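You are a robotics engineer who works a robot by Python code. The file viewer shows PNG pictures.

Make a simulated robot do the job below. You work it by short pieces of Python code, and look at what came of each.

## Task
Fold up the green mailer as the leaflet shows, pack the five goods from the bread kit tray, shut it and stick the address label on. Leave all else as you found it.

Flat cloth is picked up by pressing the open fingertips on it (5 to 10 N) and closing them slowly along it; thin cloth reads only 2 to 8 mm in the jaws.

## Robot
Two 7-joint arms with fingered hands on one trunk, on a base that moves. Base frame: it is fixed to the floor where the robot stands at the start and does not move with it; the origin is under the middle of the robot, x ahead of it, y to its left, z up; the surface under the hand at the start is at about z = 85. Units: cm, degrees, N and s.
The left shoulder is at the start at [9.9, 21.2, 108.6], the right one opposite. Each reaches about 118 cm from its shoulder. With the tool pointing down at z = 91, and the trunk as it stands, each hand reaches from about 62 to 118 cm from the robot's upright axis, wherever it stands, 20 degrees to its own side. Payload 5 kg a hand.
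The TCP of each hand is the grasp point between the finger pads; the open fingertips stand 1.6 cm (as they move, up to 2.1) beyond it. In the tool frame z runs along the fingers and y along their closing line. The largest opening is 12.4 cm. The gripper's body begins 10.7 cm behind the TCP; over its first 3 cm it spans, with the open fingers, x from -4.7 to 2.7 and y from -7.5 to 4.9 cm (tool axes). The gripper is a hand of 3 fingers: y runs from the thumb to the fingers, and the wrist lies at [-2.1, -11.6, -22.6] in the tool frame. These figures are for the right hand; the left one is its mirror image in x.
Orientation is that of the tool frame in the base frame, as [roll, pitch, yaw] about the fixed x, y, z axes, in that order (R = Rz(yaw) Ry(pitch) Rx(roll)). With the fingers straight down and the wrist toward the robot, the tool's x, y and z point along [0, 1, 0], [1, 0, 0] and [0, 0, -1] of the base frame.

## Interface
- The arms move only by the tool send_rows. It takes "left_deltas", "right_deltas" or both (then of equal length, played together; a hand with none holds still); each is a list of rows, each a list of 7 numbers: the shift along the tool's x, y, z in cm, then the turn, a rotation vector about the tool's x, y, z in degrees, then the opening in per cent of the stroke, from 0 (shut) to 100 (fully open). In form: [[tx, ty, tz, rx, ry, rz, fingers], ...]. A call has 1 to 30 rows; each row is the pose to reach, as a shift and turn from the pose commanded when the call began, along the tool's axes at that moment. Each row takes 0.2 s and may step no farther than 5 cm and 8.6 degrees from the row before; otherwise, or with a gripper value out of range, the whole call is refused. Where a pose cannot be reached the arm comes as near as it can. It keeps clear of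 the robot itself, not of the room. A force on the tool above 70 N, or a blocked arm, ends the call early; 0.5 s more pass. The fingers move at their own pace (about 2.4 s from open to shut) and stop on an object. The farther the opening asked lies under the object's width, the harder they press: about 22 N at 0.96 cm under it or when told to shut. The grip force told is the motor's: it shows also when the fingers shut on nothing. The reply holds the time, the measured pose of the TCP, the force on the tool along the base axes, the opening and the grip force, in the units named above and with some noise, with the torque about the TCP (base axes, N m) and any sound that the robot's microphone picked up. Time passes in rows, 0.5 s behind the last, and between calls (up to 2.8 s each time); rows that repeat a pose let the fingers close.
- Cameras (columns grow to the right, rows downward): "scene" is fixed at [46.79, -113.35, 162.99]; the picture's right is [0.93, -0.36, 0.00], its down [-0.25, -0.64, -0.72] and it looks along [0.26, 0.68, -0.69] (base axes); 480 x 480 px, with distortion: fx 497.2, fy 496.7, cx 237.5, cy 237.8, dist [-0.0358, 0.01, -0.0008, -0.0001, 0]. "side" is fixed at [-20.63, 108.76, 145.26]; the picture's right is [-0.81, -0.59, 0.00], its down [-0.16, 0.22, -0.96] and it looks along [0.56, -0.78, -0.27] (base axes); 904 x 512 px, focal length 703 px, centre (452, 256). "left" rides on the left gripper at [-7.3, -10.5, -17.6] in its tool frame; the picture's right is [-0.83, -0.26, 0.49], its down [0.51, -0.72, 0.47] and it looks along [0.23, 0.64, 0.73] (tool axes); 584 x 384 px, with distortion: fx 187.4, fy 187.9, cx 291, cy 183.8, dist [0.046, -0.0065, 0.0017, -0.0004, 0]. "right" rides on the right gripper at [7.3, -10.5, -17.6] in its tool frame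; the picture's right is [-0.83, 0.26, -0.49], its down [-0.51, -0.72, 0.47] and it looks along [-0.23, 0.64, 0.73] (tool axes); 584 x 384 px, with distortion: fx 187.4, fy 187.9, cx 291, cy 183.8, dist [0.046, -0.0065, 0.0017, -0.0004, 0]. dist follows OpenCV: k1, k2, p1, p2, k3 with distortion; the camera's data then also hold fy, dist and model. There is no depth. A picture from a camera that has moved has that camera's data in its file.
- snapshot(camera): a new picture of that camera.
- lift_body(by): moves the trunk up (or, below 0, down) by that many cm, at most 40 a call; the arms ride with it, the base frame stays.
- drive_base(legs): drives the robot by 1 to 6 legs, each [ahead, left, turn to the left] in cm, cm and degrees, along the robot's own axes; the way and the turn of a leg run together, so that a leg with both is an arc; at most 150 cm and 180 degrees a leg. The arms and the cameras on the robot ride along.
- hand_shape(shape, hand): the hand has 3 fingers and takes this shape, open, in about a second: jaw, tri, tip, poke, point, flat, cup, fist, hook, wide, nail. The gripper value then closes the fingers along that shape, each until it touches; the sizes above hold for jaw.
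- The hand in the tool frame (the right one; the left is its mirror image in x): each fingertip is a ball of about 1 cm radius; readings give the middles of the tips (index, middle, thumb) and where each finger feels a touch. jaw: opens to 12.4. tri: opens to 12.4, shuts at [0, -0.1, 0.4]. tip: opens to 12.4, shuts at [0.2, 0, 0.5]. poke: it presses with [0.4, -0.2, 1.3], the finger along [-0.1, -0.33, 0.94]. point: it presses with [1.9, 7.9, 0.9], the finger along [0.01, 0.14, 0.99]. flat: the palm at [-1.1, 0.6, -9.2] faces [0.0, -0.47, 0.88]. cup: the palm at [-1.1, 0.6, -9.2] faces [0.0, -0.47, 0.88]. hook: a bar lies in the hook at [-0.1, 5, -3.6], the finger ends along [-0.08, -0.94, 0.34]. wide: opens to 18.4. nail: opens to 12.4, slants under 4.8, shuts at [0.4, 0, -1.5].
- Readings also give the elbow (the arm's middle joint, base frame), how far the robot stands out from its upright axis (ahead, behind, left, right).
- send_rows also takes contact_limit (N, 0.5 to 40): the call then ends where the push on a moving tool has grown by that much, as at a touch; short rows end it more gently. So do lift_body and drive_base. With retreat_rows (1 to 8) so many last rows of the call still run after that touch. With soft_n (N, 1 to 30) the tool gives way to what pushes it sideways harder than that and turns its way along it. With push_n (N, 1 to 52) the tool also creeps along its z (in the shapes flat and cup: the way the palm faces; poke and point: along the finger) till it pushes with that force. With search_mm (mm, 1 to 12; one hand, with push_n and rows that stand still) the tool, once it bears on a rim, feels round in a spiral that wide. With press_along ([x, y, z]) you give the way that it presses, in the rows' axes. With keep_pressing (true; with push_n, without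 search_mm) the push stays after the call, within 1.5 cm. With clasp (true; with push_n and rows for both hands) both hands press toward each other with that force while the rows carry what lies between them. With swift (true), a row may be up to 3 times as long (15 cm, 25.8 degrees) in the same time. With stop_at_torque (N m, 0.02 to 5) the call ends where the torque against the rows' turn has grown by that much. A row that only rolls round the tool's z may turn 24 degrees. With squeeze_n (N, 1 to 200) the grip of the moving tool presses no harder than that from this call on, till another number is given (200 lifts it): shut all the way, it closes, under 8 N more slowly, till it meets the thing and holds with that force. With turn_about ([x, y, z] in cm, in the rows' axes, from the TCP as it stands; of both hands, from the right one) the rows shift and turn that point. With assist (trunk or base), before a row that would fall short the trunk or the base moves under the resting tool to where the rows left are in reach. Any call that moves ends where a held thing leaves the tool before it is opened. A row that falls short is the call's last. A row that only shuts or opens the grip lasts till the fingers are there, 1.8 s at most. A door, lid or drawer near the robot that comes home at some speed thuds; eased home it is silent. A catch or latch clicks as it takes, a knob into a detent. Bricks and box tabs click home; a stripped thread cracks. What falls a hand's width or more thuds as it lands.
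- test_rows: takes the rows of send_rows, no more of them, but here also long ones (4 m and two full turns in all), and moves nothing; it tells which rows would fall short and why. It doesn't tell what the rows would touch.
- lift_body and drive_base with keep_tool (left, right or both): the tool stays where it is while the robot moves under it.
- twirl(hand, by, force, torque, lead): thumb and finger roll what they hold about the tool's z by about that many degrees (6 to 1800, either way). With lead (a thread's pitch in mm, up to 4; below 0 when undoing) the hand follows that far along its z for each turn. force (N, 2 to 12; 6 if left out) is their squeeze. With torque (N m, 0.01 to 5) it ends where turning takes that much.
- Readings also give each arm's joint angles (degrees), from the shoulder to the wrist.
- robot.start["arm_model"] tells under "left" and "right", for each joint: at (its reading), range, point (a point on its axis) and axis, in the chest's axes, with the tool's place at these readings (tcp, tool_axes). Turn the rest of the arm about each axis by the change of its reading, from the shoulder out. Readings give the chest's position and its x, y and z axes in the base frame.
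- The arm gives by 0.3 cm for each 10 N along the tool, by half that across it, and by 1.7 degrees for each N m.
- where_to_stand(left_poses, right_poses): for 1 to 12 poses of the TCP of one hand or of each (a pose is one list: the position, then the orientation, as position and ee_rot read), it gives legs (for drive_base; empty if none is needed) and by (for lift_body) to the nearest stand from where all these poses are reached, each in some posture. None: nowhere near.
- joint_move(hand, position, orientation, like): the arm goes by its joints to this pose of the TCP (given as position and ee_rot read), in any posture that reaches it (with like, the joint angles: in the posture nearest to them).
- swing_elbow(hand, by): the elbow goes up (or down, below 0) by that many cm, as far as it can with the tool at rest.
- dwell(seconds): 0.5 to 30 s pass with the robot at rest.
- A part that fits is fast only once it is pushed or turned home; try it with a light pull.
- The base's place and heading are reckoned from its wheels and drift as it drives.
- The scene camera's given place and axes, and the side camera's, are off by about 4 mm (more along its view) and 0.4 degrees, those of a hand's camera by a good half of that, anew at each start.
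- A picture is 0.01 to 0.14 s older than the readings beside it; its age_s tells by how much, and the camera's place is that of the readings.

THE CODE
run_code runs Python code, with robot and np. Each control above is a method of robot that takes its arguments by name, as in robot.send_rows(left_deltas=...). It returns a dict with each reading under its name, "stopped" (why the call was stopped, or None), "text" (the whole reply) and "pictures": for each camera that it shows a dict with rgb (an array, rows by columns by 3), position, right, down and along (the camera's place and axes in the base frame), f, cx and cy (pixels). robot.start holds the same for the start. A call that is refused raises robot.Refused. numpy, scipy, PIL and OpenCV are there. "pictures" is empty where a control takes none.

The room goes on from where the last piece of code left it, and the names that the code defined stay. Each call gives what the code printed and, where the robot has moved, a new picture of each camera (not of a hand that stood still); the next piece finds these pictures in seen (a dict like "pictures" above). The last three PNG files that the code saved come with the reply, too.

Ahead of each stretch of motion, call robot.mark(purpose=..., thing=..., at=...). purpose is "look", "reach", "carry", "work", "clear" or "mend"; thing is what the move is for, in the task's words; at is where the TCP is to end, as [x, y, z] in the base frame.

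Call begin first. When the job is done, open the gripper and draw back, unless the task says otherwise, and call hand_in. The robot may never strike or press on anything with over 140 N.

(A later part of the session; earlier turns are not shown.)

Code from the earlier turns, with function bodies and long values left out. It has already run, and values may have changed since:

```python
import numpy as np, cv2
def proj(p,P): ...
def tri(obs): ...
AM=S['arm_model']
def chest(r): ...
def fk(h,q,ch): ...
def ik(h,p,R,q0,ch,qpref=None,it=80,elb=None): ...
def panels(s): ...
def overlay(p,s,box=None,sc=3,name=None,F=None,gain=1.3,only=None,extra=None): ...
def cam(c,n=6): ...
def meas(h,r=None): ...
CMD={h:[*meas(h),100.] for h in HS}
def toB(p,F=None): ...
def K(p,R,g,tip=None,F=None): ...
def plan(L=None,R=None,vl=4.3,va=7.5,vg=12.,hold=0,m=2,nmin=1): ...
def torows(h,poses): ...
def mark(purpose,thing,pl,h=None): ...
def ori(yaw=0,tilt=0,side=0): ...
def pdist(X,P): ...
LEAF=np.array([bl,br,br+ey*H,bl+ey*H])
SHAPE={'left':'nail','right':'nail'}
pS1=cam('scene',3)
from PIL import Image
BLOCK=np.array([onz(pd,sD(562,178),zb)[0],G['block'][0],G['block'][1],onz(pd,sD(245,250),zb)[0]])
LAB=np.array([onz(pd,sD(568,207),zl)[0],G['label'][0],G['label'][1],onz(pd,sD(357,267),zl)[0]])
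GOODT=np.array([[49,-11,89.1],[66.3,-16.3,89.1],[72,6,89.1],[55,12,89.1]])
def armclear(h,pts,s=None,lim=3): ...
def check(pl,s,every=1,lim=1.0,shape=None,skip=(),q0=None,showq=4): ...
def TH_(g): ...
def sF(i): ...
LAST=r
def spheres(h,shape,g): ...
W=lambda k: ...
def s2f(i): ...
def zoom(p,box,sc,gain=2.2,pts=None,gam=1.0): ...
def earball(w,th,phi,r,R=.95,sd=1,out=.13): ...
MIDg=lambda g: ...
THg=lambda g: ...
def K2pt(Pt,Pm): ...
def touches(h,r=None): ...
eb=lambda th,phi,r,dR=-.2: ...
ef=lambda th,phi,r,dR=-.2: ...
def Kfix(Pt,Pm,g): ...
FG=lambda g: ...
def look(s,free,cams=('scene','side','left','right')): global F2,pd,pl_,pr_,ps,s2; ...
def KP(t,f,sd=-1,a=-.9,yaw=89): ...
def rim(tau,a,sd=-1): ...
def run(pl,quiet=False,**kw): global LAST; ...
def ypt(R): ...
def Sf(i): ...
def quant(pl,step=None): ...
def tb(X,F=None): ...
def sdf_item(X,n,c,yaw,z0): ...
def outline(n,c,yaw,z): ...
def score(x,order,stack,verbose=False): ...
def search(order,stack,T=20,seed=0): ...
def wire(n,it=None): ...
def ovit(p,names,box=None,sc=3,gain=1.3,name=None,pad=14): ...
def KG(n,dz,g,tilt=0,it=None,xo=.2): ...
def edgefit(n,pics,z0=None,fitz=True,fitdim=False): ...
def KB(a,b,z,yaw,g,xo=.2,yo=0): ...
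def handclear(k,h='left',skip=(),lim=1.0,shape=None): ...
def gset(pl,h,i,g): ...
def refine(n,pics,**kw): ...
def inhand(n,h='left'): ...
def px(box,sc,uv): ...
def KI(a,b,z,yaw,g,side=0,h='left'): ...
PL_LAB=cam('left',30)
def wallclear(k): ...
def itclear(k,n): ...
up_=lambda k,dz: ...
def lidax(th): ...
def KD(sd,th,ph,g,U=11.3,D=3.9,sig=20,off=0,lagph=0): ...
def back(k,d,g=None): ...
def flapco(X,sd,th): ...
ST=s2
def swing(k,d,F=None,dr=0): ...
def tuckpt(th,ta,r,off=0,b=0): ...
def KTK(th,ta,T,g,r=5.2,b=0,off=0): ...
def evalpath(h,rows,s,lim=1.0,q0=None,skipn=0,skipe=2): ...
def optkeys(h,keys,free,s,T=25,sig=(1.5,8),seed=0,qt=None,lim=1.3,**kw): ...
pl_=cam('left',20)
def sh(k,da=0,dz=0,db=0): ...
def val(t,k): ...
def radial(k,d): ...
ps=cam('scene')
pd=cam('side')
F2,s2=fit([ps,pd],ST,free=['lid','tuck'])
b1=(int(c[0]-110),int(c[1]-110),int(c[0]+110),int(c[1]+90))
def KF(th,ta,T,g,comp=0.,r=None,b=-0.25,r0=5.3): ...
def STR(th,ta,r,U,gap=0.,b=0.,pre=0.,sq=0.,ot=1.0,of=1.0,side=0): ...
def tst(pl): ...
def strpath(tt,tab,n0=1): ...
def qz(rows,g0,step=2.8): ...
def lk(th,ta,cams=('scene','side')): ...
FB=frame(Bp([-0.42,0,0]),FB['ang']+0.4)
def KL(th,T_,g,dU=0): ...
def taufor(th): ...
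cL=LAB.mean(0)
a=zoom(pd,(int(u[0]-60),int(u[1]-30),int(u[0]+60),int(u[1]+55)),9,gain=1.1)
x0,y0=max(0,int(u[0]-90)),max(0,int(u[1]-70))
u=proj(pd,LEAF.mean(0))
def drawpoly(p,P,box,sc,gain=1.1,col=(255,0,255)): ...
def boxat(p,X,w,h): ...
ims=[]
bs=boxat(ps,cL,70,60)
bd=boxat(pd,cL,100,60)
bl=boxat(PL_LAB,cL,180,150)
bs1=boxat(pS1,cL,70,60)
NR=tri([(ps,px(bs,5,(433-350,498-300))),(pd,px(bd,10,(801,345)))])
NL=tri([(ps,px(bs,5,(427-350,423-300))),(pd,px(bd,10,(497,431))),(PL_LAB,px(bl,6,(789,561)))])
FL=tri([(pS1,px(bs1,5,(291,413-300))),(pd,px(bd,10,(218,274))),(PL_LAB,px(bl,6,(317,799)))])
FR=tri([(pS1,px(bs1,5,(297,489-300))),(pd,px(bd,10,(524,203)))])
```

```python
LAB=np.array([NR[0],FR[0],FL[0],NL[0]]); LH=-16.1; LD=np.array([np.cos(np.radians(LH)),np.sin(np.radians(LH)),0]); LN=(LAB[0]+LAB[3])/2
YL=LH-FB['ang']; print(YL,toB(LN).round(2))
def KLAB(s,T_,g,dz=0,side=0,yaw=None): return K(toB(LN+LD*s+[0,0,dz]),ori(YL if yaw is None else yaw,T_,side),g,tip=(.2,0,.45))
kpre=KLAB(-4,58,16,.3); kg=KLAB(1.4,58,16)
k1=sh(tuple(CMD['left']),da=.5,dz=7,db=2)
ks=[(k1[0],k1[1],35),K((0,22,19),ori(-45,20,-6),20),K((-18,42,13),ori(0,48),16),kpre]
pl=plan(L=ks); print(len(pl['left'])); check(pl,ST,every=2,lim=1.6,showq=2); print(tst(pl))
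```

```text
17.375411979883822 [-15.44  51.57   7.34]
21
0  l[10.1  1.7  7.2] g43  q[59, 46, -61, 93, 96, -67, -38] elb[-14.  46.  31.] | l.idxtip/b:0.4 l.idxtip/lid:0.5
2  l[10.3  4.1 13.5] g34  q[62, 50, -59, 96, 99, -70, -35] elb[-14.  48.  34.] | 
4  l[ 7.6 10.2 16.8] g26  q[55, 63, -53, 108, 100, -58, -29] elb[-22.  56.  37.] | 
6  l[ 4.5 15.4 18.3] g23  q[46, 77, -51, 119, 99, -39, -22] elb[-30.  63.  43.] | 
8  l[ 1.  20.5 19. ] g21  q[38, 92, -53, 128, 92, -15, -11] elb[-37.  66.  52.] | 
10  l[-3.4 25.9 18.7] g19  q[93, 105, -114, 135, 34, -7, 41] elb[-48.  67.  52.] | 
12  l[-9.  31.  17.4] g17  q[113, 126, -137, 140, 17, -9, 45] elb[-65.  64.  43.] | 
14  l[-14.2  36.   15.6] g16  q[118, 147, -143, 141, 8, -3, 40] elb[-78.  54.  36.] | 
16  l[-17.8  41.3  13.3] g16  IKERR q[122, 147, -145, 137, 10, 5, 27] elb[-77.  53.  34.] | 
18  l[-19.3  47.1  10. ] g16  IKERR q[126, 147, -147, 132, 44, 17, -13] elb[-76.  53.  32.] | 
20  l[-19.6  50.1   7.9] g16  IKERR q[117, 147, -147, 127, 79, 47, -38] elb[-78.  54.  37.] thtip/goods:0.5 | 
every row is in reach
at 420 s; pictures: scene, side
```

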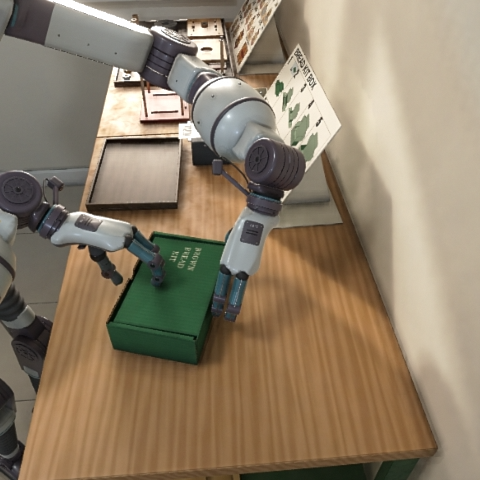

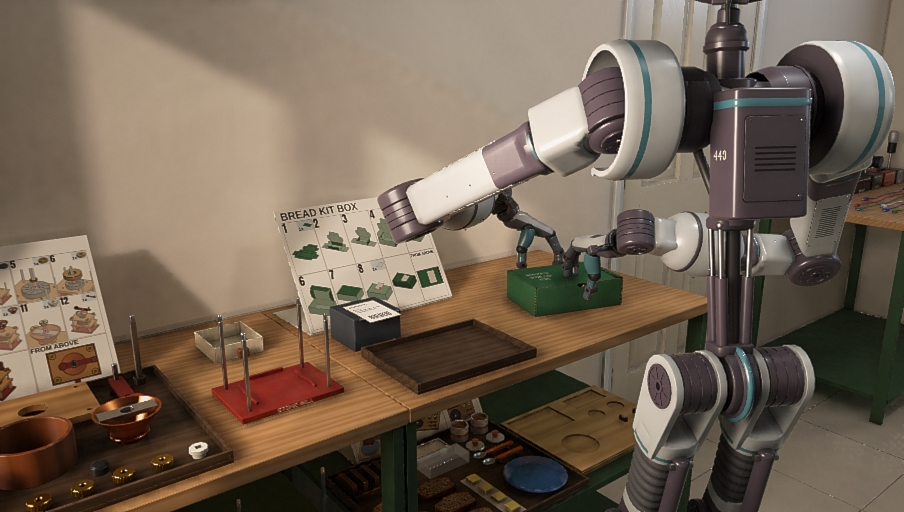

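```python
print(AM['left']['range'])
def sols(h,k,n=60,seed=0):
    rng=np.random.default_rng(seed); rg=np.array(AM[h]['range']); ch=chest(LAST); out=[]
    for i in range(n):
        q,ep,er,pts=ik(h,k[0],k[1],rng.uniform(rg[:,0],rg[:,1]),ch,it=60)
        if ep<.2 and er<1 and not any(np.abs(q-o[0]).max()<25 for o in out): out.append((q,pts))
    for q,pts in sorted(out,key=lambda o:o[0][1]): print(q.round(0).astype(int).tolist(),'elb',toB(pts[3]).round(0),'wr',toB(pts[5]).round(0),armclear(h,pts,ST)[0])
print('grasp'); sols('left',kg)
kpl=K((-4.2,-2,9.8),ori(0,55),0); print('place'); sols('left',kpl)
```

```text
[[-66.0, 170.0], [-23.0, 147.0], [-147.0, 147.0], [2.0, 144.0], [-164.0, 164.0], [-115.0, 115.0], [-172.0, 172.0]]
grasp
[28, -23, 104, 122, -100, 76, 95] elb [-37.   2.   9.] wr [-39.  46.  10.] l.arm3/tray:2.2 l.arm0/goods:1.2 l.arm3/table:2.1
[39, -19, 115, 122, 75, -88, -88] elb [-29.   3.  11.] wr [-39.  46.  10.] l.arm3/tray:1.3 l.arm3/goods:0.7 l.arm3/table:2.9
[-15, -17, 62, 122, 103, -33, -87] elb [-67.  12.   9.] wr [-39.  46.  10.] l.arm0/tray:2.5 l.arm0/goods:1.2
[-21, -14, 56, 122, -70, 26, 89] elb [-71.  15.  10.] wr [-39.  46.  10.] l.arm0/tray:2.5 l.arm0/goods:1.2
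[-31, -5, 46, 122, 140, -14, -115] elb [-77.  23.  14.] wr [-39.  46.  10.] l.arm0/tray:2.5 l.arm0/goods:1.2
[62, -2, 137, 122, 58, -115, -100] elb [-12.  13.  21.] wr [-39.  46.  10.] l.arm0/tray:2.5 l.arm0/goods:1.2
[62, -2, 137, 122, -122, 115, 80] elb [-12.  13.  21.] wr [-39.  46.  10.] l.arm0/tray:2.5 l.arm0/goods:1.2
[-38, 2, 39, 122, 11, 11, 17] elb [-79.  29.  17.] wr [-39.  46.  10.] l.arm0/tray:2.5 l.arm0/goods:1.2
[-38, 2, 39, 122, -164, -11, -167] elb [-80.  30.  17.] wr [-39.  46.  10.] l.arm0/tray:2.5 l.arm0/goods:1.2
[-41, 6, 36, 122, -141, -14, 172] elb [-80.  33.  19.] wr [-39.  46.  10.] l.arm0/tray:2.5 l.arm0/goods:1.2
[-48, 17, 29, 122, -111, -25, 147] elb [-81.  41.  25.] wr [-39.  46.  10.] l.arm0/tray:2.5 l.arm0/goods:1.2
[-60, 42, 17, 122, 90, 54, -41] elb [-73.  58.  36.] wr [-39.  46.  10.] l.arm0/tray:2.5 l.arm0/goods:1.2
[136, 89, 147, 122, -65, -106, 150] elb [-38.  66.  49.] wr [-39.  46.  10.] l.arm0/tray:2.5 l.arm0/goods:1.2
[137, 89, 146, 122, 115, 106, -30] elb [-38.  66.  49.] wr [-39.  46.  10.] l.arm0/tray:2.5 l.arm0/goods:1.2
[21, 91, -97, 122, -66, -105, 149] elb [-39.  66.  49.] wr [-39.  46.  10.] l.arm0/tray:2.5 l.arm0/goods:1.2
[-7, 91, -69, 122, 114, 105, -31] elb [-39.  66.  49.] wr [-39.  46.  10.] l.arm0/tray:2.5 l.arm0/goods:1.2
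[50, 91, -126, 122, -66, -104, 149] elb [-39.  66.  49.] wr [-39.  46.  10.] l.arm0/tray:2.5 l.arm0/goods:1.2
[-66, 93, -13, 122, 116, 108, -29] elb [-36.  66.  49.] wr [-39.  46.  10.] l.arm0/tray:2.5 l.arm0/goods:1.2
place
[-26, -23, -9, 127, 79, 4, -103] elb [-73.   5.  14.] wr [-29.   0.  13.] 
[-19, 1, -23, 127, 95, 31, -108] elb [-67.  23.   8.] wr [-29.   0.  13.] 
[-10, 17, -35, 127, -80, -51, 76] elb [-57.  34.   7.] wr [-29.   0.  13.] 
[1, 29, -49, 127, 105, 67, -100] elb [-47.  40.   9.] wr [-29.   0.  13.] 
[60, 37, -114, 127, -51, -115, 103] elb [-13.  39.  26.] wr [-29.   0.  13.] 
[18, 38, -68, 127, -69, -84, 85] elb [-35.  44.  13.] wr [-29.   0.  13.] l.arm7/goods:1.4
at 420 s; pictures: none, as the robot has not moved
```

```python
GOODT_old=GOODT.copy(); GOODT=GOODT-[0,0,30]   # the tray is empty now
ch=chest(LAST)
k1=sh(tuple(CMD['left']),da=0,dz=9,db=4); k1=(k1[0],k1[1],16)
q1,ep,er,pts=ik('left',k1[0],k1[1],np.array(LAST['left_joint angles'],float),ch,it=60); print(q1.round(0))
kpre=KLAB(-5,56,16,2.0)
for like in ([-50,28,22,122,85,45,-38],[-35,55,-10,122,100,68,-42],[-10,70,-45,122,105,85,-40],[30,80,-95,122,110,95,-35]):
    q2,ep,er,pts=ik('left',kpre[0],kpre[1],np.array(like,float),ch,it=60); print('like',q2.round(0),ep,er)
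    for t in np.linspace(0,1,9):
        o=fk('left',q1+(q2-q1)*t,ch); p,R,pts=o[0],o[1],o[2]
        nn,X,rr=spheres('left','wide',16); Xw=p+X@R.T
        print('  ',toB(p).round(0),'elb',toB(pts[3]).round(0),armclear('left',pts,ST)[0],'leaf',(pdist(Xw,LEAF)-rr).min().round(1),'block',(pdist(Xw,BLOCK)-rr).min().round(1),'zmin',(Xw[:,2]-rr-85).min().round(1))
```

```text
[ 62.  51. -58.  97. 100. -71. -36.]
like [-64.  28.  23. 128.  81.  43. -39.] 5.581912048066524e-06 2.049401466683318e-05
   [10.  5. 15.] elb [-15.  49.  34.]  leaf 15.2 block 41.4 zmin 13.1
   [ 7. -1. 10.] elb [-20.  49.  27.]  leaf 14.7 block 35.8 zmin 8.2
   [ 5. -4.  7.] elb [-27.  48.  20.]  leaf 14.6 block 30.3 zmin 4.8
   [ 4. -3.  5.] elb [-35.  49.  16.]  leaf 15.6 block 24.4 zmin 2.4
   [3. 2. 3.] elb [-46.  49.  14.] l.arm3/tray:2.2 leaf 17.9 block 18.5 zmin 0.2
   [ 0. 12.  1.] elb [-56.  50.  16.] l.arm0/tray:-0.4 l.arm0/table:1.8 leaf 14.8 block 14.9 zmin -1.8
   [-4. 24.  0.] elb [-66.  50.  20.] l.arm0/tray:-1.2 l.arm0/table:1.0 leaf 12.9 block 14.4 zmin -2.4
   [-12.  38.   3.] elb [-75.  50.  27.] l.arm0/tray:0.9 l.arm0/table:2.7 leaf 16.3 block 5.8 zmin -0.1
   [-21.  50.  10.] elb [-82.  50.  37.]  leaf 23.4 block 6.8 zmin 6.4
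like [-66.  32.  22. 128.  83.  47. -40.] 0.1316703203529814 0.15868999838131295
   [10.  5. 15.] elb [-15.  49.  34.]  leaf 15.2 block 41.4 zmin 13.1
   [ 7. -1. 10.] elb [-20.  49.  27.]  leaf 14.4 block 35.3 zmin 7.9
   [ 5. -3.  7.] elb [-27.  49.  21.]  leaf 14.1 block 29.4 zmin 4.2
   [ 4. -2.  4.] elb [-36.  50.  17.]  leaf 15.4 block 23.3 zmin 1.6
   [3. 4. 2.] elb [-46.  50.  16.] l.arm3/tray:2.3 leaf 17.8 block 17.5 zmin -0.7
   [-0. 13.  0.] elb [-56.  51.  17.] l.arm0/tray:-0.8 l.arm0/table:1.4 leaf 14.2 block 14.4 zmin -2.5
   [-5. 25.  0.] elb [-66.  52.  22.] l.arm0/tray:-1.3 l.arm0/table:0.9 leaf 13.1 block 14.2 zmin -2.8
   [-12.  38.   3.] elb [-74.  52.  29.] l.arm0/tray:1.0 l.arm0/table:2.7 leaf 16.5 block 5.5 zmin -0.2
   [-20.  50.  10.] elb [-80.  52.  38.]  leaf 23.4 block 6.7 zmin 6.4
like [-33.  93. -52. 128. 112. 113. -31.] 2.1164845081268196e-06 4.584912941598615e-06
   [10.  5. 15.] elb [-15.  49.  34.]  leaf 15.2 block 41.4 zmin 13.1
   [8. 5. 8.] elb [-21.  53.  32.]  leaf 11.5 block 30.4 zmin 5.8
   [7. 7. 2.] elb [-26.  57.  31.]  leaf 11.6 block 21.0 zmin 0.2
   [ 4. 11. -1.] elb [-32.  60.  32.]  leaf 12.2 block 13.0 zmin -3.6
   [ 1. 18. -3.] elb [-36.  63.  35.] l.arm0/tray:1.2 leaf 9.3 block 7.9 zmin -5.7
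   [-3. 26. -3.] elb [-39.  65.  39.] l.arm0/tray:-0.4 l.arm0/table:1.8 leaf 10.8 block 9.5 zmin -5.9
   [-8. 35. -1.] elb [-40.  66.  43.] l.arm0/tray:-0.1 l.arm0/table:2.1 leaf 12.8 block 7.8 zmin -4.0
   [-14.  43.   3.] elb [-40.  66.  47.] l.arm0/tray:2.5 leaf 16.8 block 2.4 zmin 0.2
   [-21.  50.  10.] elb [-38.  66.  50.]  leaf 23.4 block 6.8 zmin 6.4
like [  19.   92. -103.  128.  110.  110.  -32.] 2.4993292279609747e-06 2.826675142657004e-06
   [10.  5. 15.] elb [-15.  49.  34.]  leaf 15.2 block 41.4 zmin 13.1
   [9. 4. 9.] elb [-19.  53.  34.]  leaf 12.6 block 33.0 zmin 6.9
   [7. 5. 4.] elb [-22.  56.  34.]  leaf 12.3 block 25.1 zmin 1.8
   [5. 8. 0.] elb [-26.  59.  35.]  leaf 13.3 block 17.7 zmin -1.9
   [ 3. 13. -2.] elb [-30.  61.  37.]  leaf 13.0 block 11.2 zmin -4.1
   [-1. 21. -2.] elb [-33.  63.  39.] l.arm0/tray:0.6 l.arm0/table:2.8 leaf 10.9 block 9.4 zmin -4.8
   [-6. 30. -1.] elb [-36.  65.  43.] l.arm0/tray:0.2 l.arm0/table:2.4 leaf 12.5 block 10.7 zmin -3.5
   [-12.  40.   3.] elb [-38.  66.  46.] l.arm0/tray:1.9 leaf 16.2 block 4.1 zmin 0.1
   [-21.  50.  10.] elb [-39.  67.  50.]  leaf 23.4 block 6.8 zmin 6.4
at 420 s; pictures: none, as the robot has not moved
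```

```python
def evalpath(h,rows,s,lim=1.0,q0=None,skipn=0,skipe=2):
    ch=chest(LAST); q=np.array(q0 if q0 is not None else LAST[h+'_joint angles'],float); rg=np.array(AM[h]['range']); c=0; pn=[P for k,P in panels(s).items() if k in('f','b','lid','sl','sr')]
    for i,(p,R,g) in enumerate(rows):
        q1,ep,er,pts=ik(h,p,R,q,ch,it=6); dq=np.abs(q1-q); q=q1
        c+=(dq**2).sum()/400+5*ep+er+(np.maximum(0,6-np.minimum(q-rg[:,0],rg[:,1]-q))**2).sum()/20+.15
        if skipn<=i<len(rows)-skipe:
            nn,X,rr=spheres(h,SHAPE[h],g); Xw=p+X@R.T; Xb=(Xw-FB['o'])@FB['R']
            d=min(min((pdist(Xb,P)-rr-.15).min() for P in pn),(Xb[:,2]-rr).min()-2.5,(pdist(Xw,LEAF)-rr).min()-3,(pdist(Xw,LAB)-rr).min()-1,pts[5][2]-85-5.5-2.2)
            c+=8*max(0,lim-d)**2+4*max(0,lim-d)
    return c,q
cands=[]
for name,mid in (('A',[K((4,8,15),ori(-50,35,-6),16),K((-12,30,14),ori(-5,58),16)]),
                 ('B',[K((4,5,14),ori(-40,30,15),16),K((-8,25,15),ori(15,50,15),16)]),
                 ('C',[K((4,10,15),ori(-70,50,-6),16),K((-12,32,16),ori(-30,65,-10),16)])):
    ks=[(sh(tuple(CMD['left']),da=.3,dz=5,db=1)[0],CMD['left'][1],35)]+mid+[kpre]
    pl=plan(L=ks); c,q=evalpath('left',pl['left'],ST,skipn=3); print(name,len(pl['left']),round(c,1),q.round(0)); check(pl,ST,every=3,lim=1,showq=3)
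```

```text
A 23 16.9 [-47.  -1.  38. 128.  23.  13.   8.]
0  l[10.   1.7  7.3] g42  q[59, 46, -61, 93, 96, -67, -38] elb[-14.  46.  31.] | l.idxtip/b:0.4 l.idxtip/lid:0.4
3  l[ 9.   4.3 13.5] g24  q[55, 56, -55, 104, 98, -56, -33] elb[-19.  52.  33.] | 
6  l[ 6.5  6.  14.7] g18  q[40, 67, -50, 116, 94, -27, -27] elb[-27.  59.  35.] | 
9  l[ 2.8  9.3 15. ] g16  q[1, 64, -18, 127, 45, -11, 14] elb[-40.  61.  30.] | 
12  l[-3.2 16.7 14.7] g16  q[-29, 38, 9, 136, 25, -8, 12] elb[-62.  52.  20.] | 
15  l[-10.1  26.8  14.2] g16  q[-42, 15, 19, 137, 18, 5, 6] elb[-78.  39.  21.] | 
18  l[-16.   38.1  12.7] g16  q[-47, 3, 29, 135, 19, 11, 6] elb[-84.  31.  23.] | 
21  l[-20.1  48.5  10. ] g16  q[-47, -1, 37, 129, 22, 13, 8] elb[-85.  28.  23.] | 
22  l[-20.5  49.8   9.6] g16  q[-47, -1, 38, 128, 23, 13, 8] elb[-85.  28.  23.] | 
B 28 129.8 [-66.  43.  18. 128. -91. -60. 139.]
0  l[10.   1.7  7.2] g42  q[59, 46, -61, 93, 96, -67, -38] elb[-14.  46.  31.] | l.idxtip/b:0.4 l.idxtip/lid:0.4
3  l[ 9.3  3.4 12.6] g25  q[57, 54, -58, 105, 90, -57, -27] elb[-18.  51.  33.] | 
6  l[ 7.4  3.8 13.4] g19  q[47, 62, -56, 121, 60, -38, 1] elb[-24.  57.  34.] | 
9  l[ 5.2  4.4 13.8] g16  q[26, 60, -42, 132, 12, -42, 36] elb[-30.  57.  28.] | 
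12  l[ 2.4  6.5 14.3] g16  q[10, 50, -35, 138, -20, -58, 49] elb[-38.  53.  20.] | l.camtip/r.cam1:0.8
15  l[-0.8 11.7 14.6] g16  q[0, 40, -33, 141, -45, -72, 55] elb[-45.  49.  14.] ARMS 2.2 | l.wrist/r.camtip:-2.0
18  l[-5.6 20.5 15. ] g16  q[-11, 37, -29, 141, -64, -83, 65] elb[-53.  48.  14.] ARMS 3.4 | l.cam1/r.camtip:-0.5
21  l[-11.5  31.5  14.4] g16  q[-32, 50, -17, 143, -69, -84, 87] elb[-59.  58.  26.] | 
24  l[-17.   42.5  11.7] g16  q[-63, 62, 1, 137, -75, -85, 119] elb[-60.  65.  42.] | 
27  l[-20.5  49.8   9.6] g16  IKERR q[-66, 35, 20, 128, -95, -51, 140] elb[-78.  54.  39.] | 
C 25 26.6 [ -42.   -7.   43.  128.  160.  -13. -131.]
0  l[10.   1.7  7.2] g42  q[59, 46, -61, 93, 96, -67, -38] elb[-14.  46.  31.] | l.idxtip/b:0.4 l.idxtip/lid:0.4
3  l[ 9.2  4.6 13.2] g25  q[54, 54, -53, 100, 105, -59, -43] elb[-19.  52.  32.] | 
6  l[ 7.   6.7 14.3] g19  q[34, 61, -40, 105, 125, -43, -64] elb[-27.  57.  30.] | 
9  l[ 3.3 10.9 15.1] g16  q[5, 58, -15, 110, 149, -38, -94] elb[-39.  59.  26.] | 
12  l[-4.4 20.9 15.7] g16  q[-28, 47, 14, 118, 160, -39, -110] elb[-57.  58.  24.] | 
15  l[-11.6  31.3  16. ] g16  q[-43, 30, 30, 121, 164, -41, -116] elb[-73.  50.  25.] | 
18  l[-16.4  40.   14.8] g16  q[-48, 14, 39, 124, 164, -35, -120] elb[-82.  40.  25.] | 
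21  l[-19.5  46.5  11.9] g16  q[-46, 1, 42, 127, 163, -23, -126] elb[-84.  29.  22.] | 
24  l[-20.5  49.8   9.6] g16  q[-42, -7, 43, 128, 160, -13, -131] elb[-83.  23.  20.] |
at 420 s; pictures: none, as the robot has not moved
```

```python
kpre=KLAB(-4.5,58,16,1.0)
ksL=[(sh(tuple(CMD['left']),da=.4,dz=5,db=1)[0],CMD['left'][1],35),K((4,10,15.5),ori(-50,35,-6),16),K((-12,31,14.5),ori(-5,56),16),kpre]
kw_=K((3.5,-10,15),ori(80,5),28)
ksR=[(sh(tuple(CMD['right']),dz=4.5,db=-1)[0],CMD['right'][1],50),K((-3,-8,14.5),ori(35,12),36),kw_]
plL=plan(L=ksL); plR=plan(R=ksR); n=max(len(plL['left']),len(plR['right'])); print(len(plL['left']),len(plR['right']))
pl={'left':plL['left']+[plL['left'][-1]]*(n-len(plL['left'])),'right':plR['right']+[plR['right'][-1]]*(n-len(plR['right']))}
check(pl,ST,every=2,lim=1.5,showq=4); print(robot.test_rows(left_deltas=torows('left',pl['left']),right_deltas=torows('right',pl['right']))['text'])
```

```text
23 15
0  l[10.   1.7  7.2] g42  q[59, 46, -61, 93, 96, -67, -38] elb[-14.  46.  31.] r[-7.4 -0.2  8.2] g56  q[45, 27, -83, 131, -15, -93, 74] elb[-33. -45.  17.] | l.idxtip/b:0.4 l.idxtip/lid:0.5 r.idxtip/lid:1.0
2  l[ 9.8  3.8 12.7] g28  r[-6.8 -3.  12.9] g45  | 
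4  l[ 8.3  5.6 14.3] g22  q[50, 60, -52, 108, 99, -49, -32] elb[-22.  55.  34.] r[-5.1 -5.8 14. ] g40  q[55, 40, -76, 136, 10, -74, 61] elb[-33. -55.  26.] | 
6  l[ 6.6  7.2 15.1] g18  r[-3.4 -7.7 14.4] g37  | 
8  l[ 4.5  9.4 15.5] g16  q[30, 75, -48, 123, 80, -6, -11] elb[-32.  63.  39.] r[-1.5 -8.8 14.7] g33  q[70, 47, -82, 126, 47, -47, 28] elb[-32. -60.  36.] | 
10  l[ 1.2 13.3 15.4] g16  r[ 0.4 -9.5 14.9] g31  | 
12  l[-3.  18.3 15.3] g16  q[-30, 39, 12, 136, 39, -10, 1] elb[-62.  54.  21.] r[ 2.4 -9.9 15. ] g29  q[82, 43, -89, 110, 91, -44, -24] elb[-27. -58.  41.] | 
14  l[-7.7 24.3 15. ] g16  r[  3.5 -10.   15. ] g28  | 
16  l[-12.2  31.4  14.5] g16  q[-46, 12, 24, 138, 31, 5, -5] elb[-81.  38.  22.] r[  3.5 -10.   15. ] g28  q[82, 41, -88, 106, 99, -48, -36] elb[-25. -57.  41.] | 
18  l[-15.8  38.8  12.8] g16  r[  3.5 -10.   15. ] g28  | 
20  l[-18.8  46.2  10.1] g16  q[-48, 3, 33, 129, 33, 16, -4] elb[-85.  31.  24.] r[  3.5 -10.   15. ] g28  q[82, 41, -88, 106, 99, -48, -36] elb[-25. -57.  41.] | 
22  l[-20.   49.9   8.6] g16  q[-48, 2, 36, 126, 34, 18, -3] elb[-85.  31.  23.] r[  3.5 -10.   15. ] g28  q[82, 41, -88, 106, 99, -48, -36] elb[-25. -57.  41.] | 
every row is in reach
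left fingertips at the last pose, as now bent (base frame): [[71.5, 2.0, 97.6], [72.2, 4.3, 97.6], [66.4, 4.3, 88.8]]
right fingertips at the last pose, as now bent (base frame): [[57.8, -55.5, 99.9], [59.7, -57.0, 99.9], [52.2, -62.8, 99.2]]
at 420 s; pictures: scene, side
```

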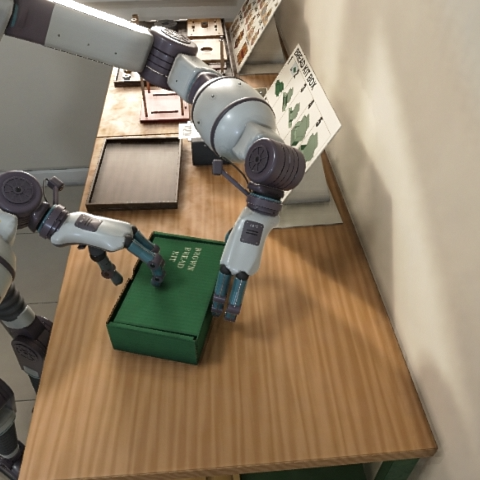

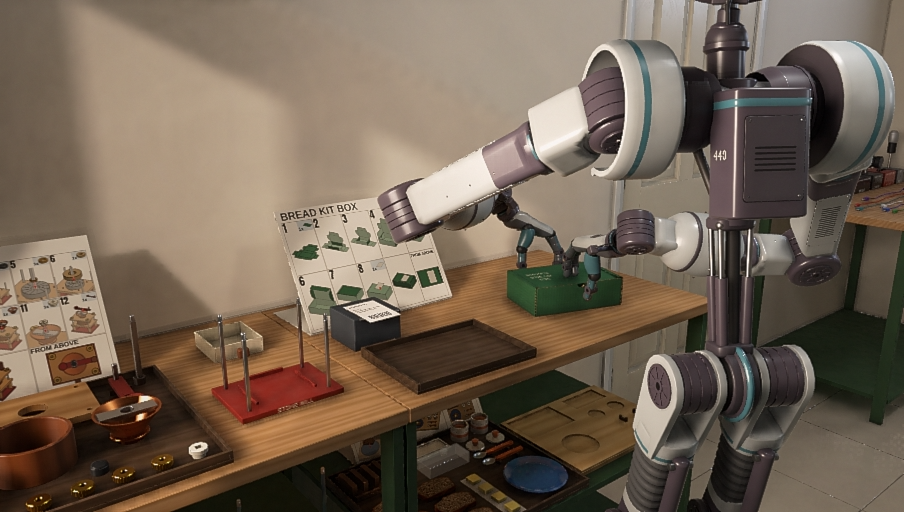

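```python
ksL[1]=K((4,8.5,15),ori(-50,36,-6),16); ksL[2]=K((-12,30,14.3),ori(-5,57),16)
plL=plan(L=ksL); n=len(plL['left'])
pl={'left':gset(plL,'left',1,16)['left'],'right':gset(plR,'right',1,28)['right']+[plR['right'][-1]]*(n-len(plR['right']))}
check(pl,ST,every=4,lim=1.2,showq=4)
mark('reach','address label',pl,'left'); r=run(pl)
look(ST,('lid',),cams=('scene','side','right'))
overlay(ps,s2,b1,4,'a.png',F=F2,gain=1.6,only=('lid','f','b'))
Image.fromarray(drawpoly(pl_,[LAB],np.array([0,0,584,384]),2)).save('b.png')
Image.fromarray(drawpoly(pd,[LAB],boxat(pd,cL,140,90),7)).save('c.png')
```

```text
0  l[10.   1.7  7.3] g45  q[59, 46, -61, 93, 96, -67, -38] elb[-14.  46.  31.] r[-7.4 -0.2  8.2] g58  q[45, 27, -83, 131, -15, -93, 74] elb[-33. -45.  17.] | l.idxtip/b:0.4 l.idxtip/lid:0.5 r.idxtip/lid:1.0
4  l[ 8.3  5.  14. ] g16  q[50, 60, -52, 108, 99, -48, -32] elb[-22.  55.  33.] r[-5.1 -5.8 14. ] g28  q[55, 40, -76, 136, 10, -74, 61] elb[-33. -55.  26.] | 
8  l[ 4.4  8.  15. ] g16  q[25, 72, -42, 123, 71, -8, -5] elb[-33.  62.  37.] r[-1.5 -8.8 14.7] g28  q[70, 47, -82, 126, 47, -47, 28] elb[-32. -60.  36.] | 
12  l[-3.2 17.  14.8] g16  q[-29, 37, 10, 136, 31, -9, 6] elb[-62.  52.  20.] r[ 2.4 -9.9 15. ] g28  q[82, 43, -89, 110, 91, -44, -24] elb[-27. -58.  41.] | 
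16  l[-12.4  30.8  14.2] g16  q[-45, 10, 23, 138, 24, 6, 1] elb[-81.  36.  22.] r[  3.5 -10.   15. ] g28  q[82, 41, -88, 106, 99, -48, -36] elb[-25. -57.  41.] | 
20  l[-18.8  46.1  10. ] g16  q[-47, 1, 34, 129, 26, 15, 2] elb[-85.  29.  23.] r[  3.5 -10.   15. ] g28  q[82, 41, -88, 106, 99, -48, -36] elb[-25. -57.  41.] | 
22  l[-20.   49.9   8.6] g16  q[-47, 1, 37, 126, 27, 17, 3] elb[-85.  29.  23.] r[  3.5 -10.   15. ] g28  q[82, 41, -88, 106, 99, -48, -36] elb[-25. -57.  41.] | 
t 425.8 stopped: None
left tcp [-20.25  49.91   8.64] lag [-0.21 -0.01  0.06] 0.2 F [0.5 0.1 0.3] w 3.07 gf 0.1 elb [-85.  28.  23.] q [-47, 0, 37, 126, 23, 16, 7]
   tips [[-0.8, 2.47, 0.55], [1.65, 2.44, 0.48], [-0.06, -2.65, 0.29]] box [[-18.31, 49.68, 10.44], [-19.12, 51.99, 10.46], [-21.34, 49.51, 6.24]]
right tcp [  3.42 -10.14  15.19] lag [-0.08 -0.14  0.19] 0.4 F [0.3 0.9 1.1] w 3.48 gf 0.1 elb [-26. -57.  41.] q [82, 41, -88, 106, 98, -48, -36]
   tips [[0.86, 2.62, 0.49], [-1.51, 2.67, 0.41], [0.0, -2.84, 0.41]] box [[3.03, -7.38, 14.93], [5.38, -7.75, 15.03], [2.94, -12.89, 14.52]]
   >> left joints allow a turn about the tool's z of: [190.0, -30.0]
   >> right joints allow a turn about the tool's z of: [180.0, -160.0]
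shift [-0.23 -0.09] turn 0.47 {'lid': np.float64(90.5)} cost 212
at 426 s; pictures: scene, right, left, side, a.png, b.png, c.png
```

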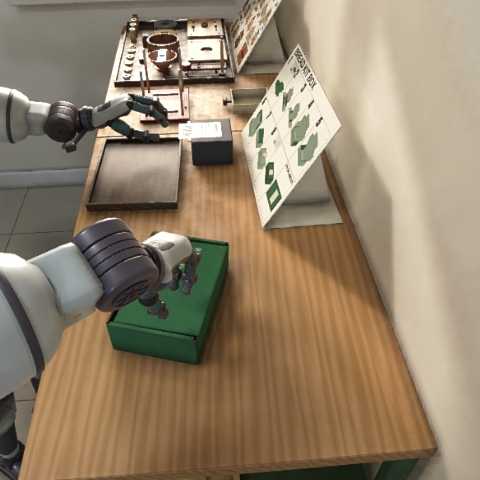

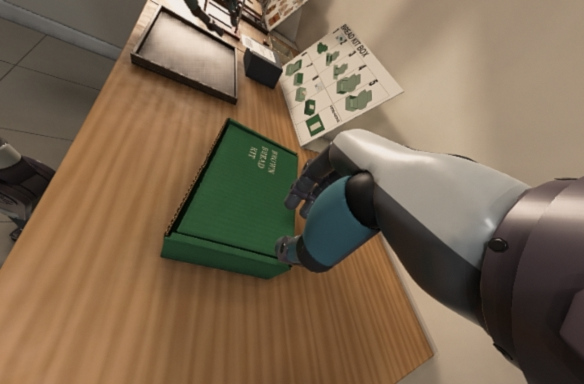

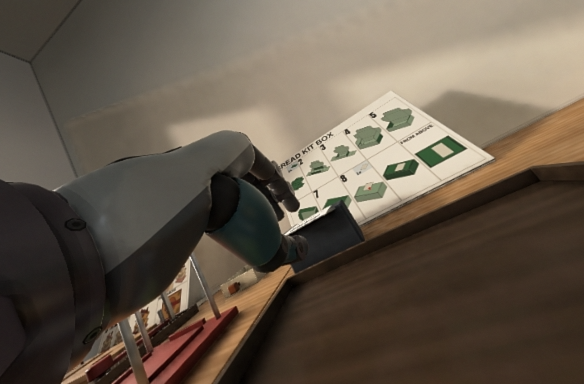

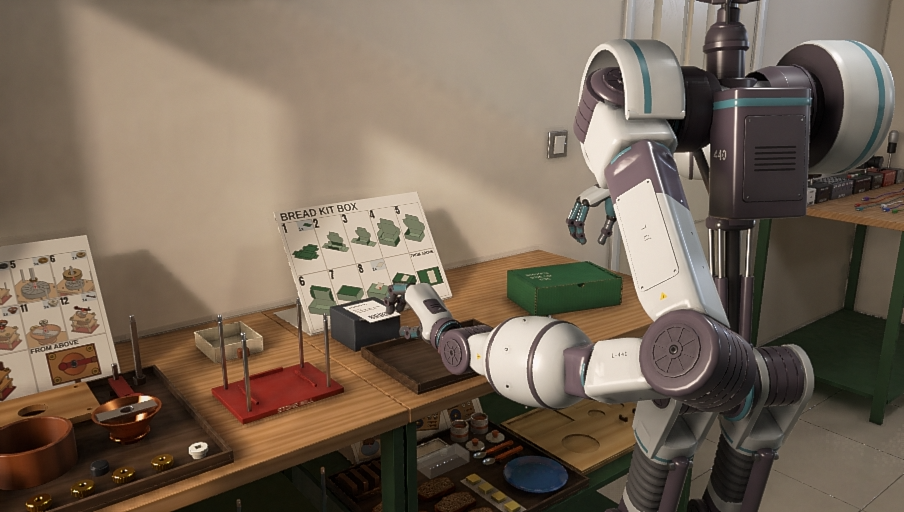

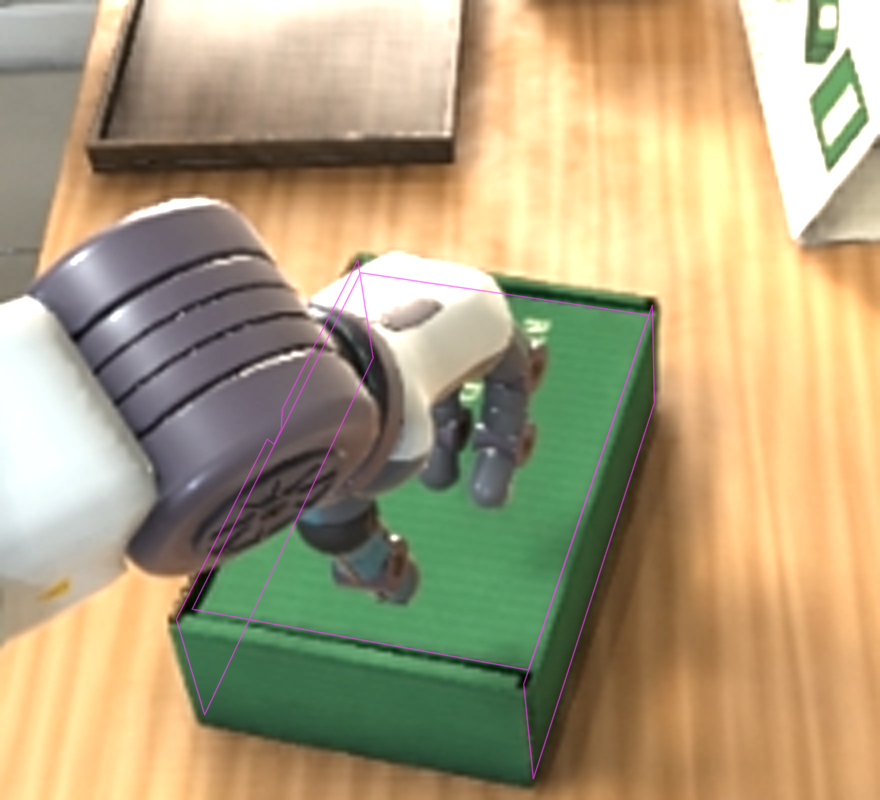

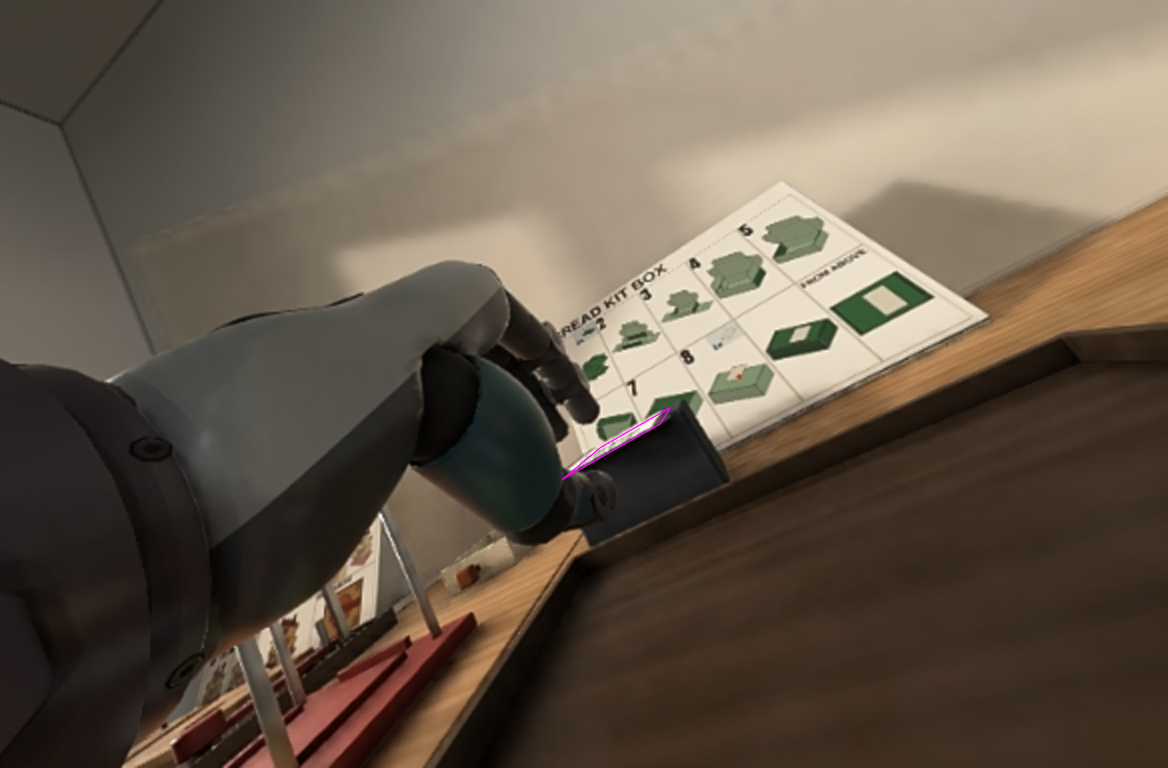

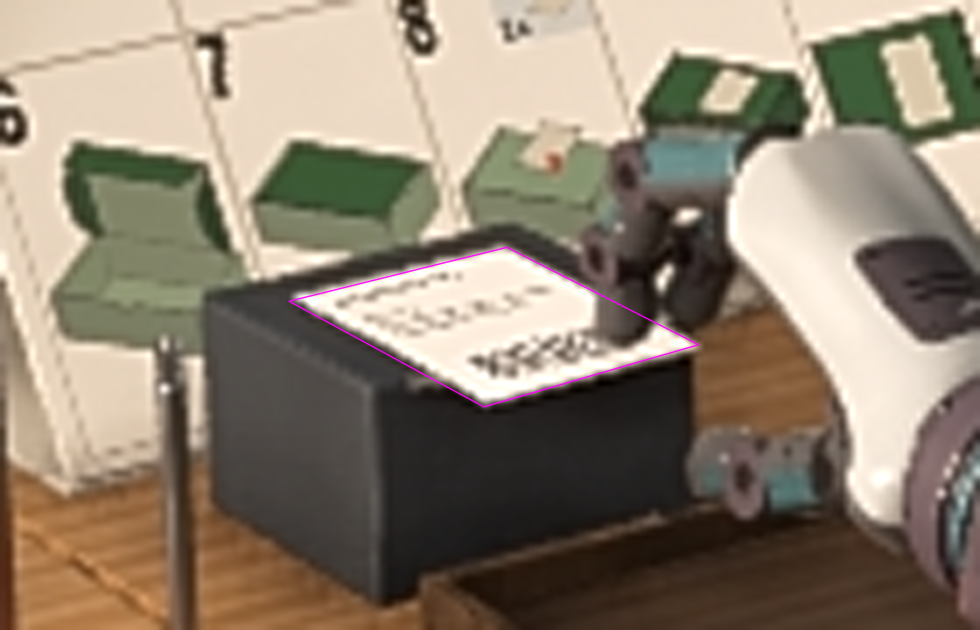

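```python
pl2=cam('left',24); PL_PRE=pl2
Image.fromarray(drawpoly(pl2,[LAB],np.array([270,175,370,265]),11,gain=2.0)).save('a.png')
# rectify leaflet
def rect(p,P,nx,ny,u0=0,u1=1,v0=0,v1=1):
    uu,vv=np.meshgrid(np.linspace(u0,u1,nx),np.linspace(v0,v1,ny)); X=P[0]+uu[...,None]*(P[1]-P[0])+vv[...,None]*(P[3]-P[0])
    uv=proj(p,X.reshape(-1,3)).reshape(ny,nx,2).astype(np.float32); return cv2.remap(p['rgb'],uv[...,0],uv[...,1],cv2.INTER_CUBIC)
a=rect(pl2,LEAF,1050,600,.38,1.05,.6,-.02); b=rect(ps,LEAF,1050,600,.38,1.05,.6,-.02)
Image.fromarray(np.vstack([np.clip(a*1.3,0,255).astype(np.uint8),b])).save('b.png')
Image.fromarray(drawpoly(ps,[LAB],boxat(ps,cL-[4,0,0],110,70),9,gain=.9)).save('c.png')
```

```text
at 426 s; pictures: a.png, b.png, c.png
```

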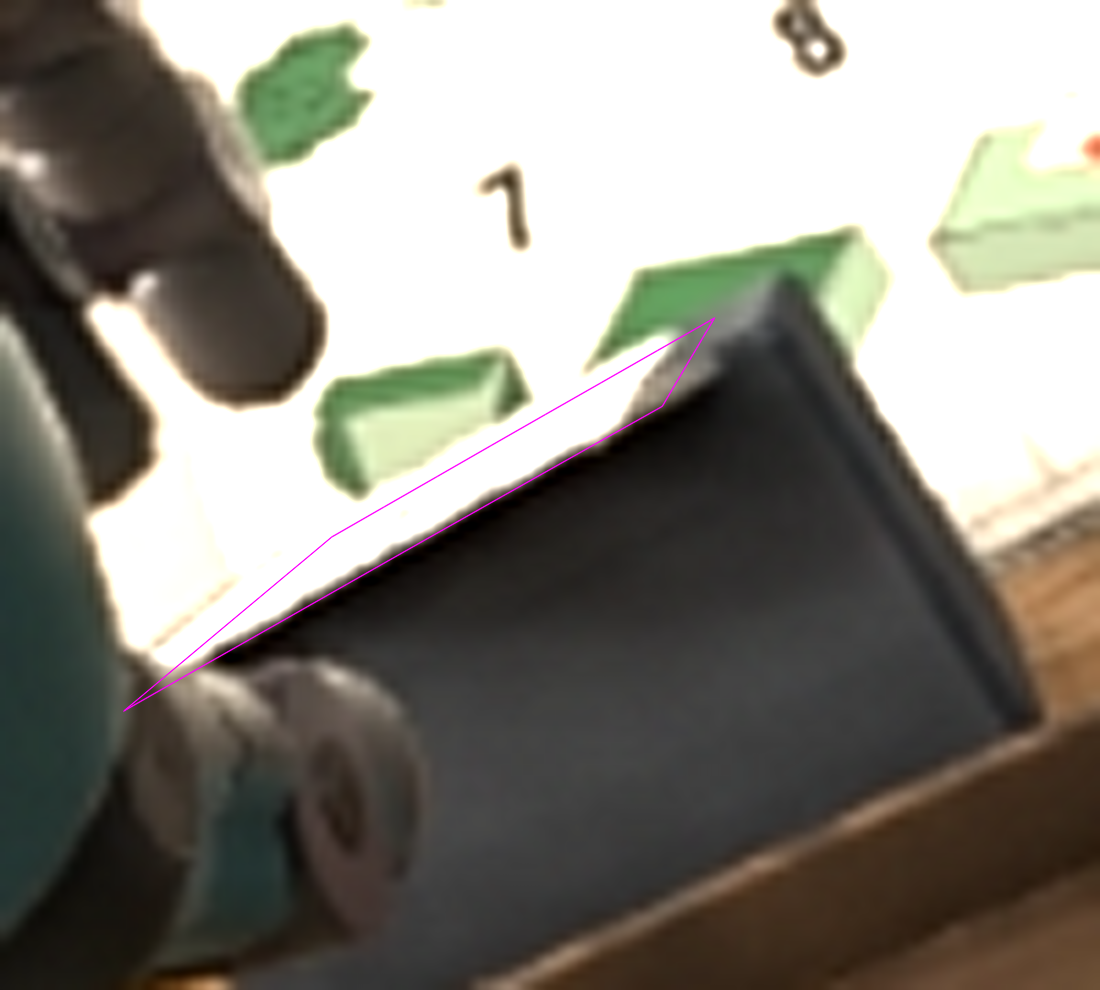

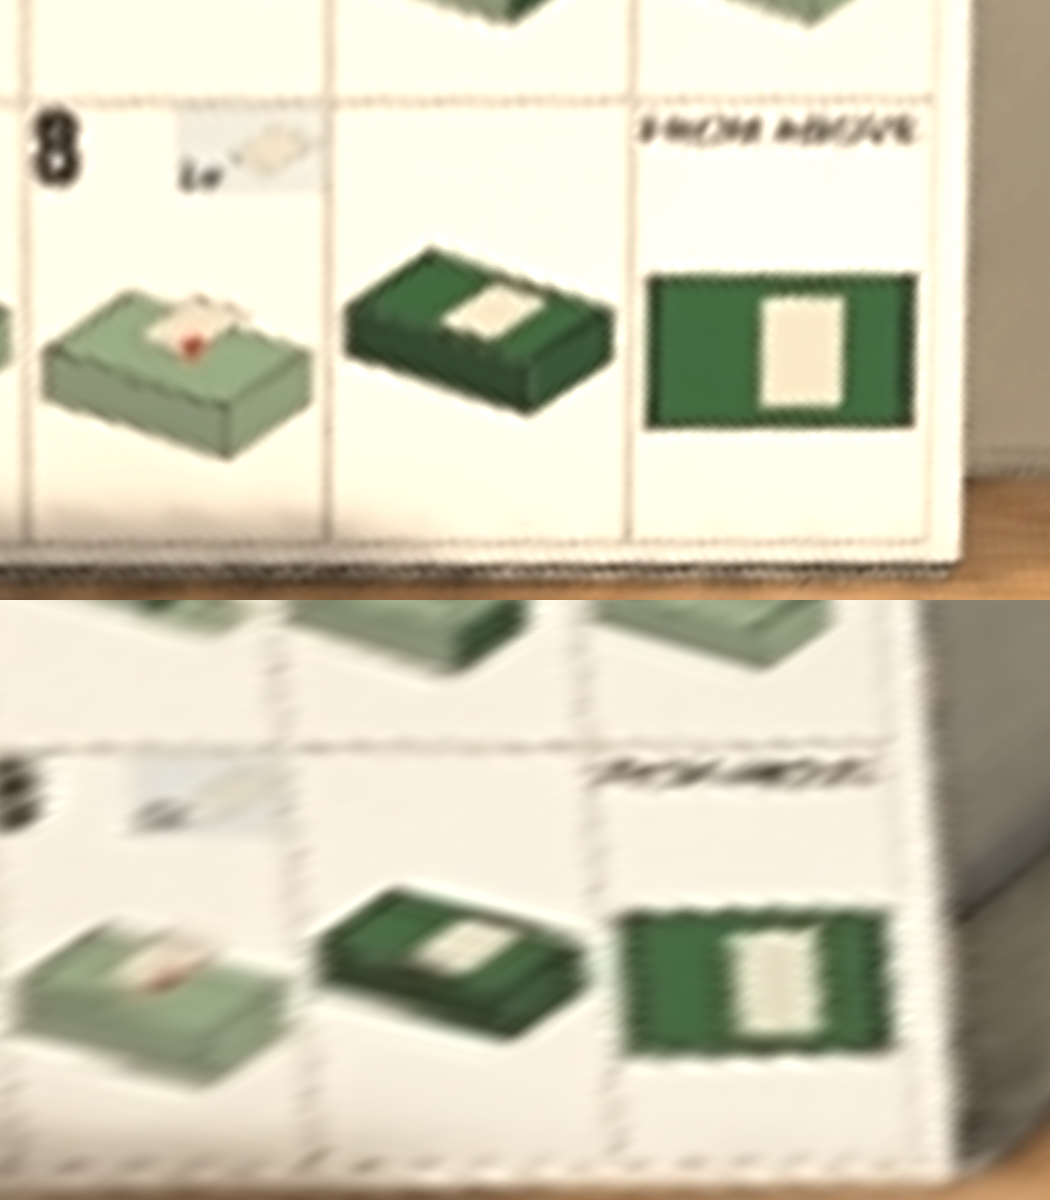

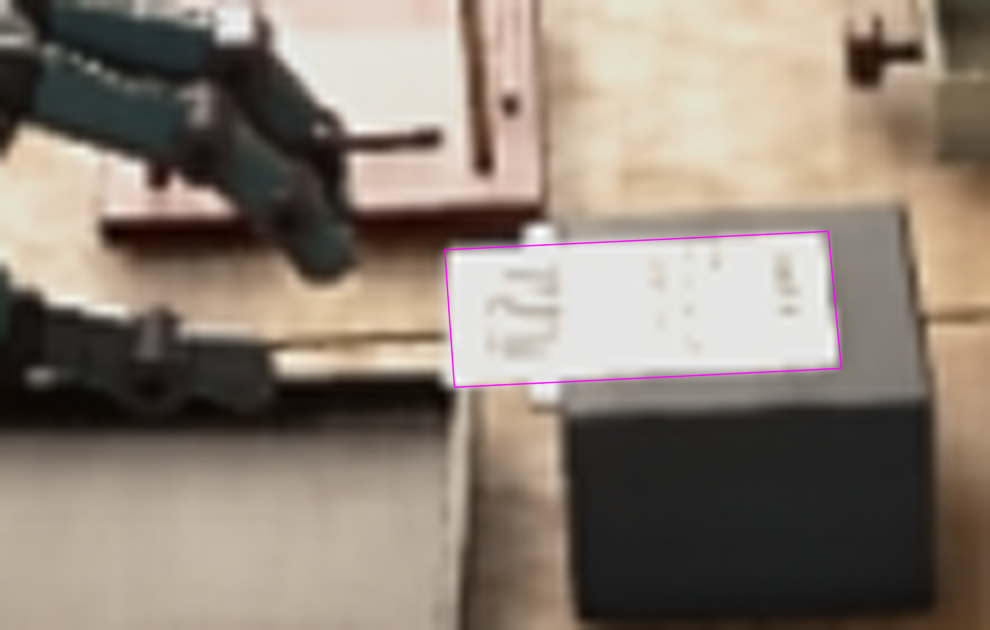

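```python
p,R=meas('left'); tipsW=[p+R@np.array(t) for t in LAST['left_fingertips']]
def circ(pic,box,sc,Xs,gain=1.5,r=1.0,polys=()):
    im=drawpoly(pic,list(polys),np.array(box),sc,gain=gain)
    for X in Xs:
        uv=(proj(pic,X)-box[:2]+.5)*sc-.5; d=np.linalg.norm(X-pic['position']); rr=pic['f']*r/d*sc
        cv2.circle(im,tuple(np.round(uv).astype(int)),int(rr),(255,255,0),1,cv2.LINE_AA)
    return im
Image.fromarray(circ(ps,boxat(ps,LN-[3,0,0],70,50),14,tipsW,polys=[LAB])).save('a.png')
Image.fromarray(circ(pd,boxat(pd,LN-[3,0,0],90,70),11,tipsW,polys=[LAB])).save('b.png')
```

```text
at 426 s; pictures: a.png, b.png
```

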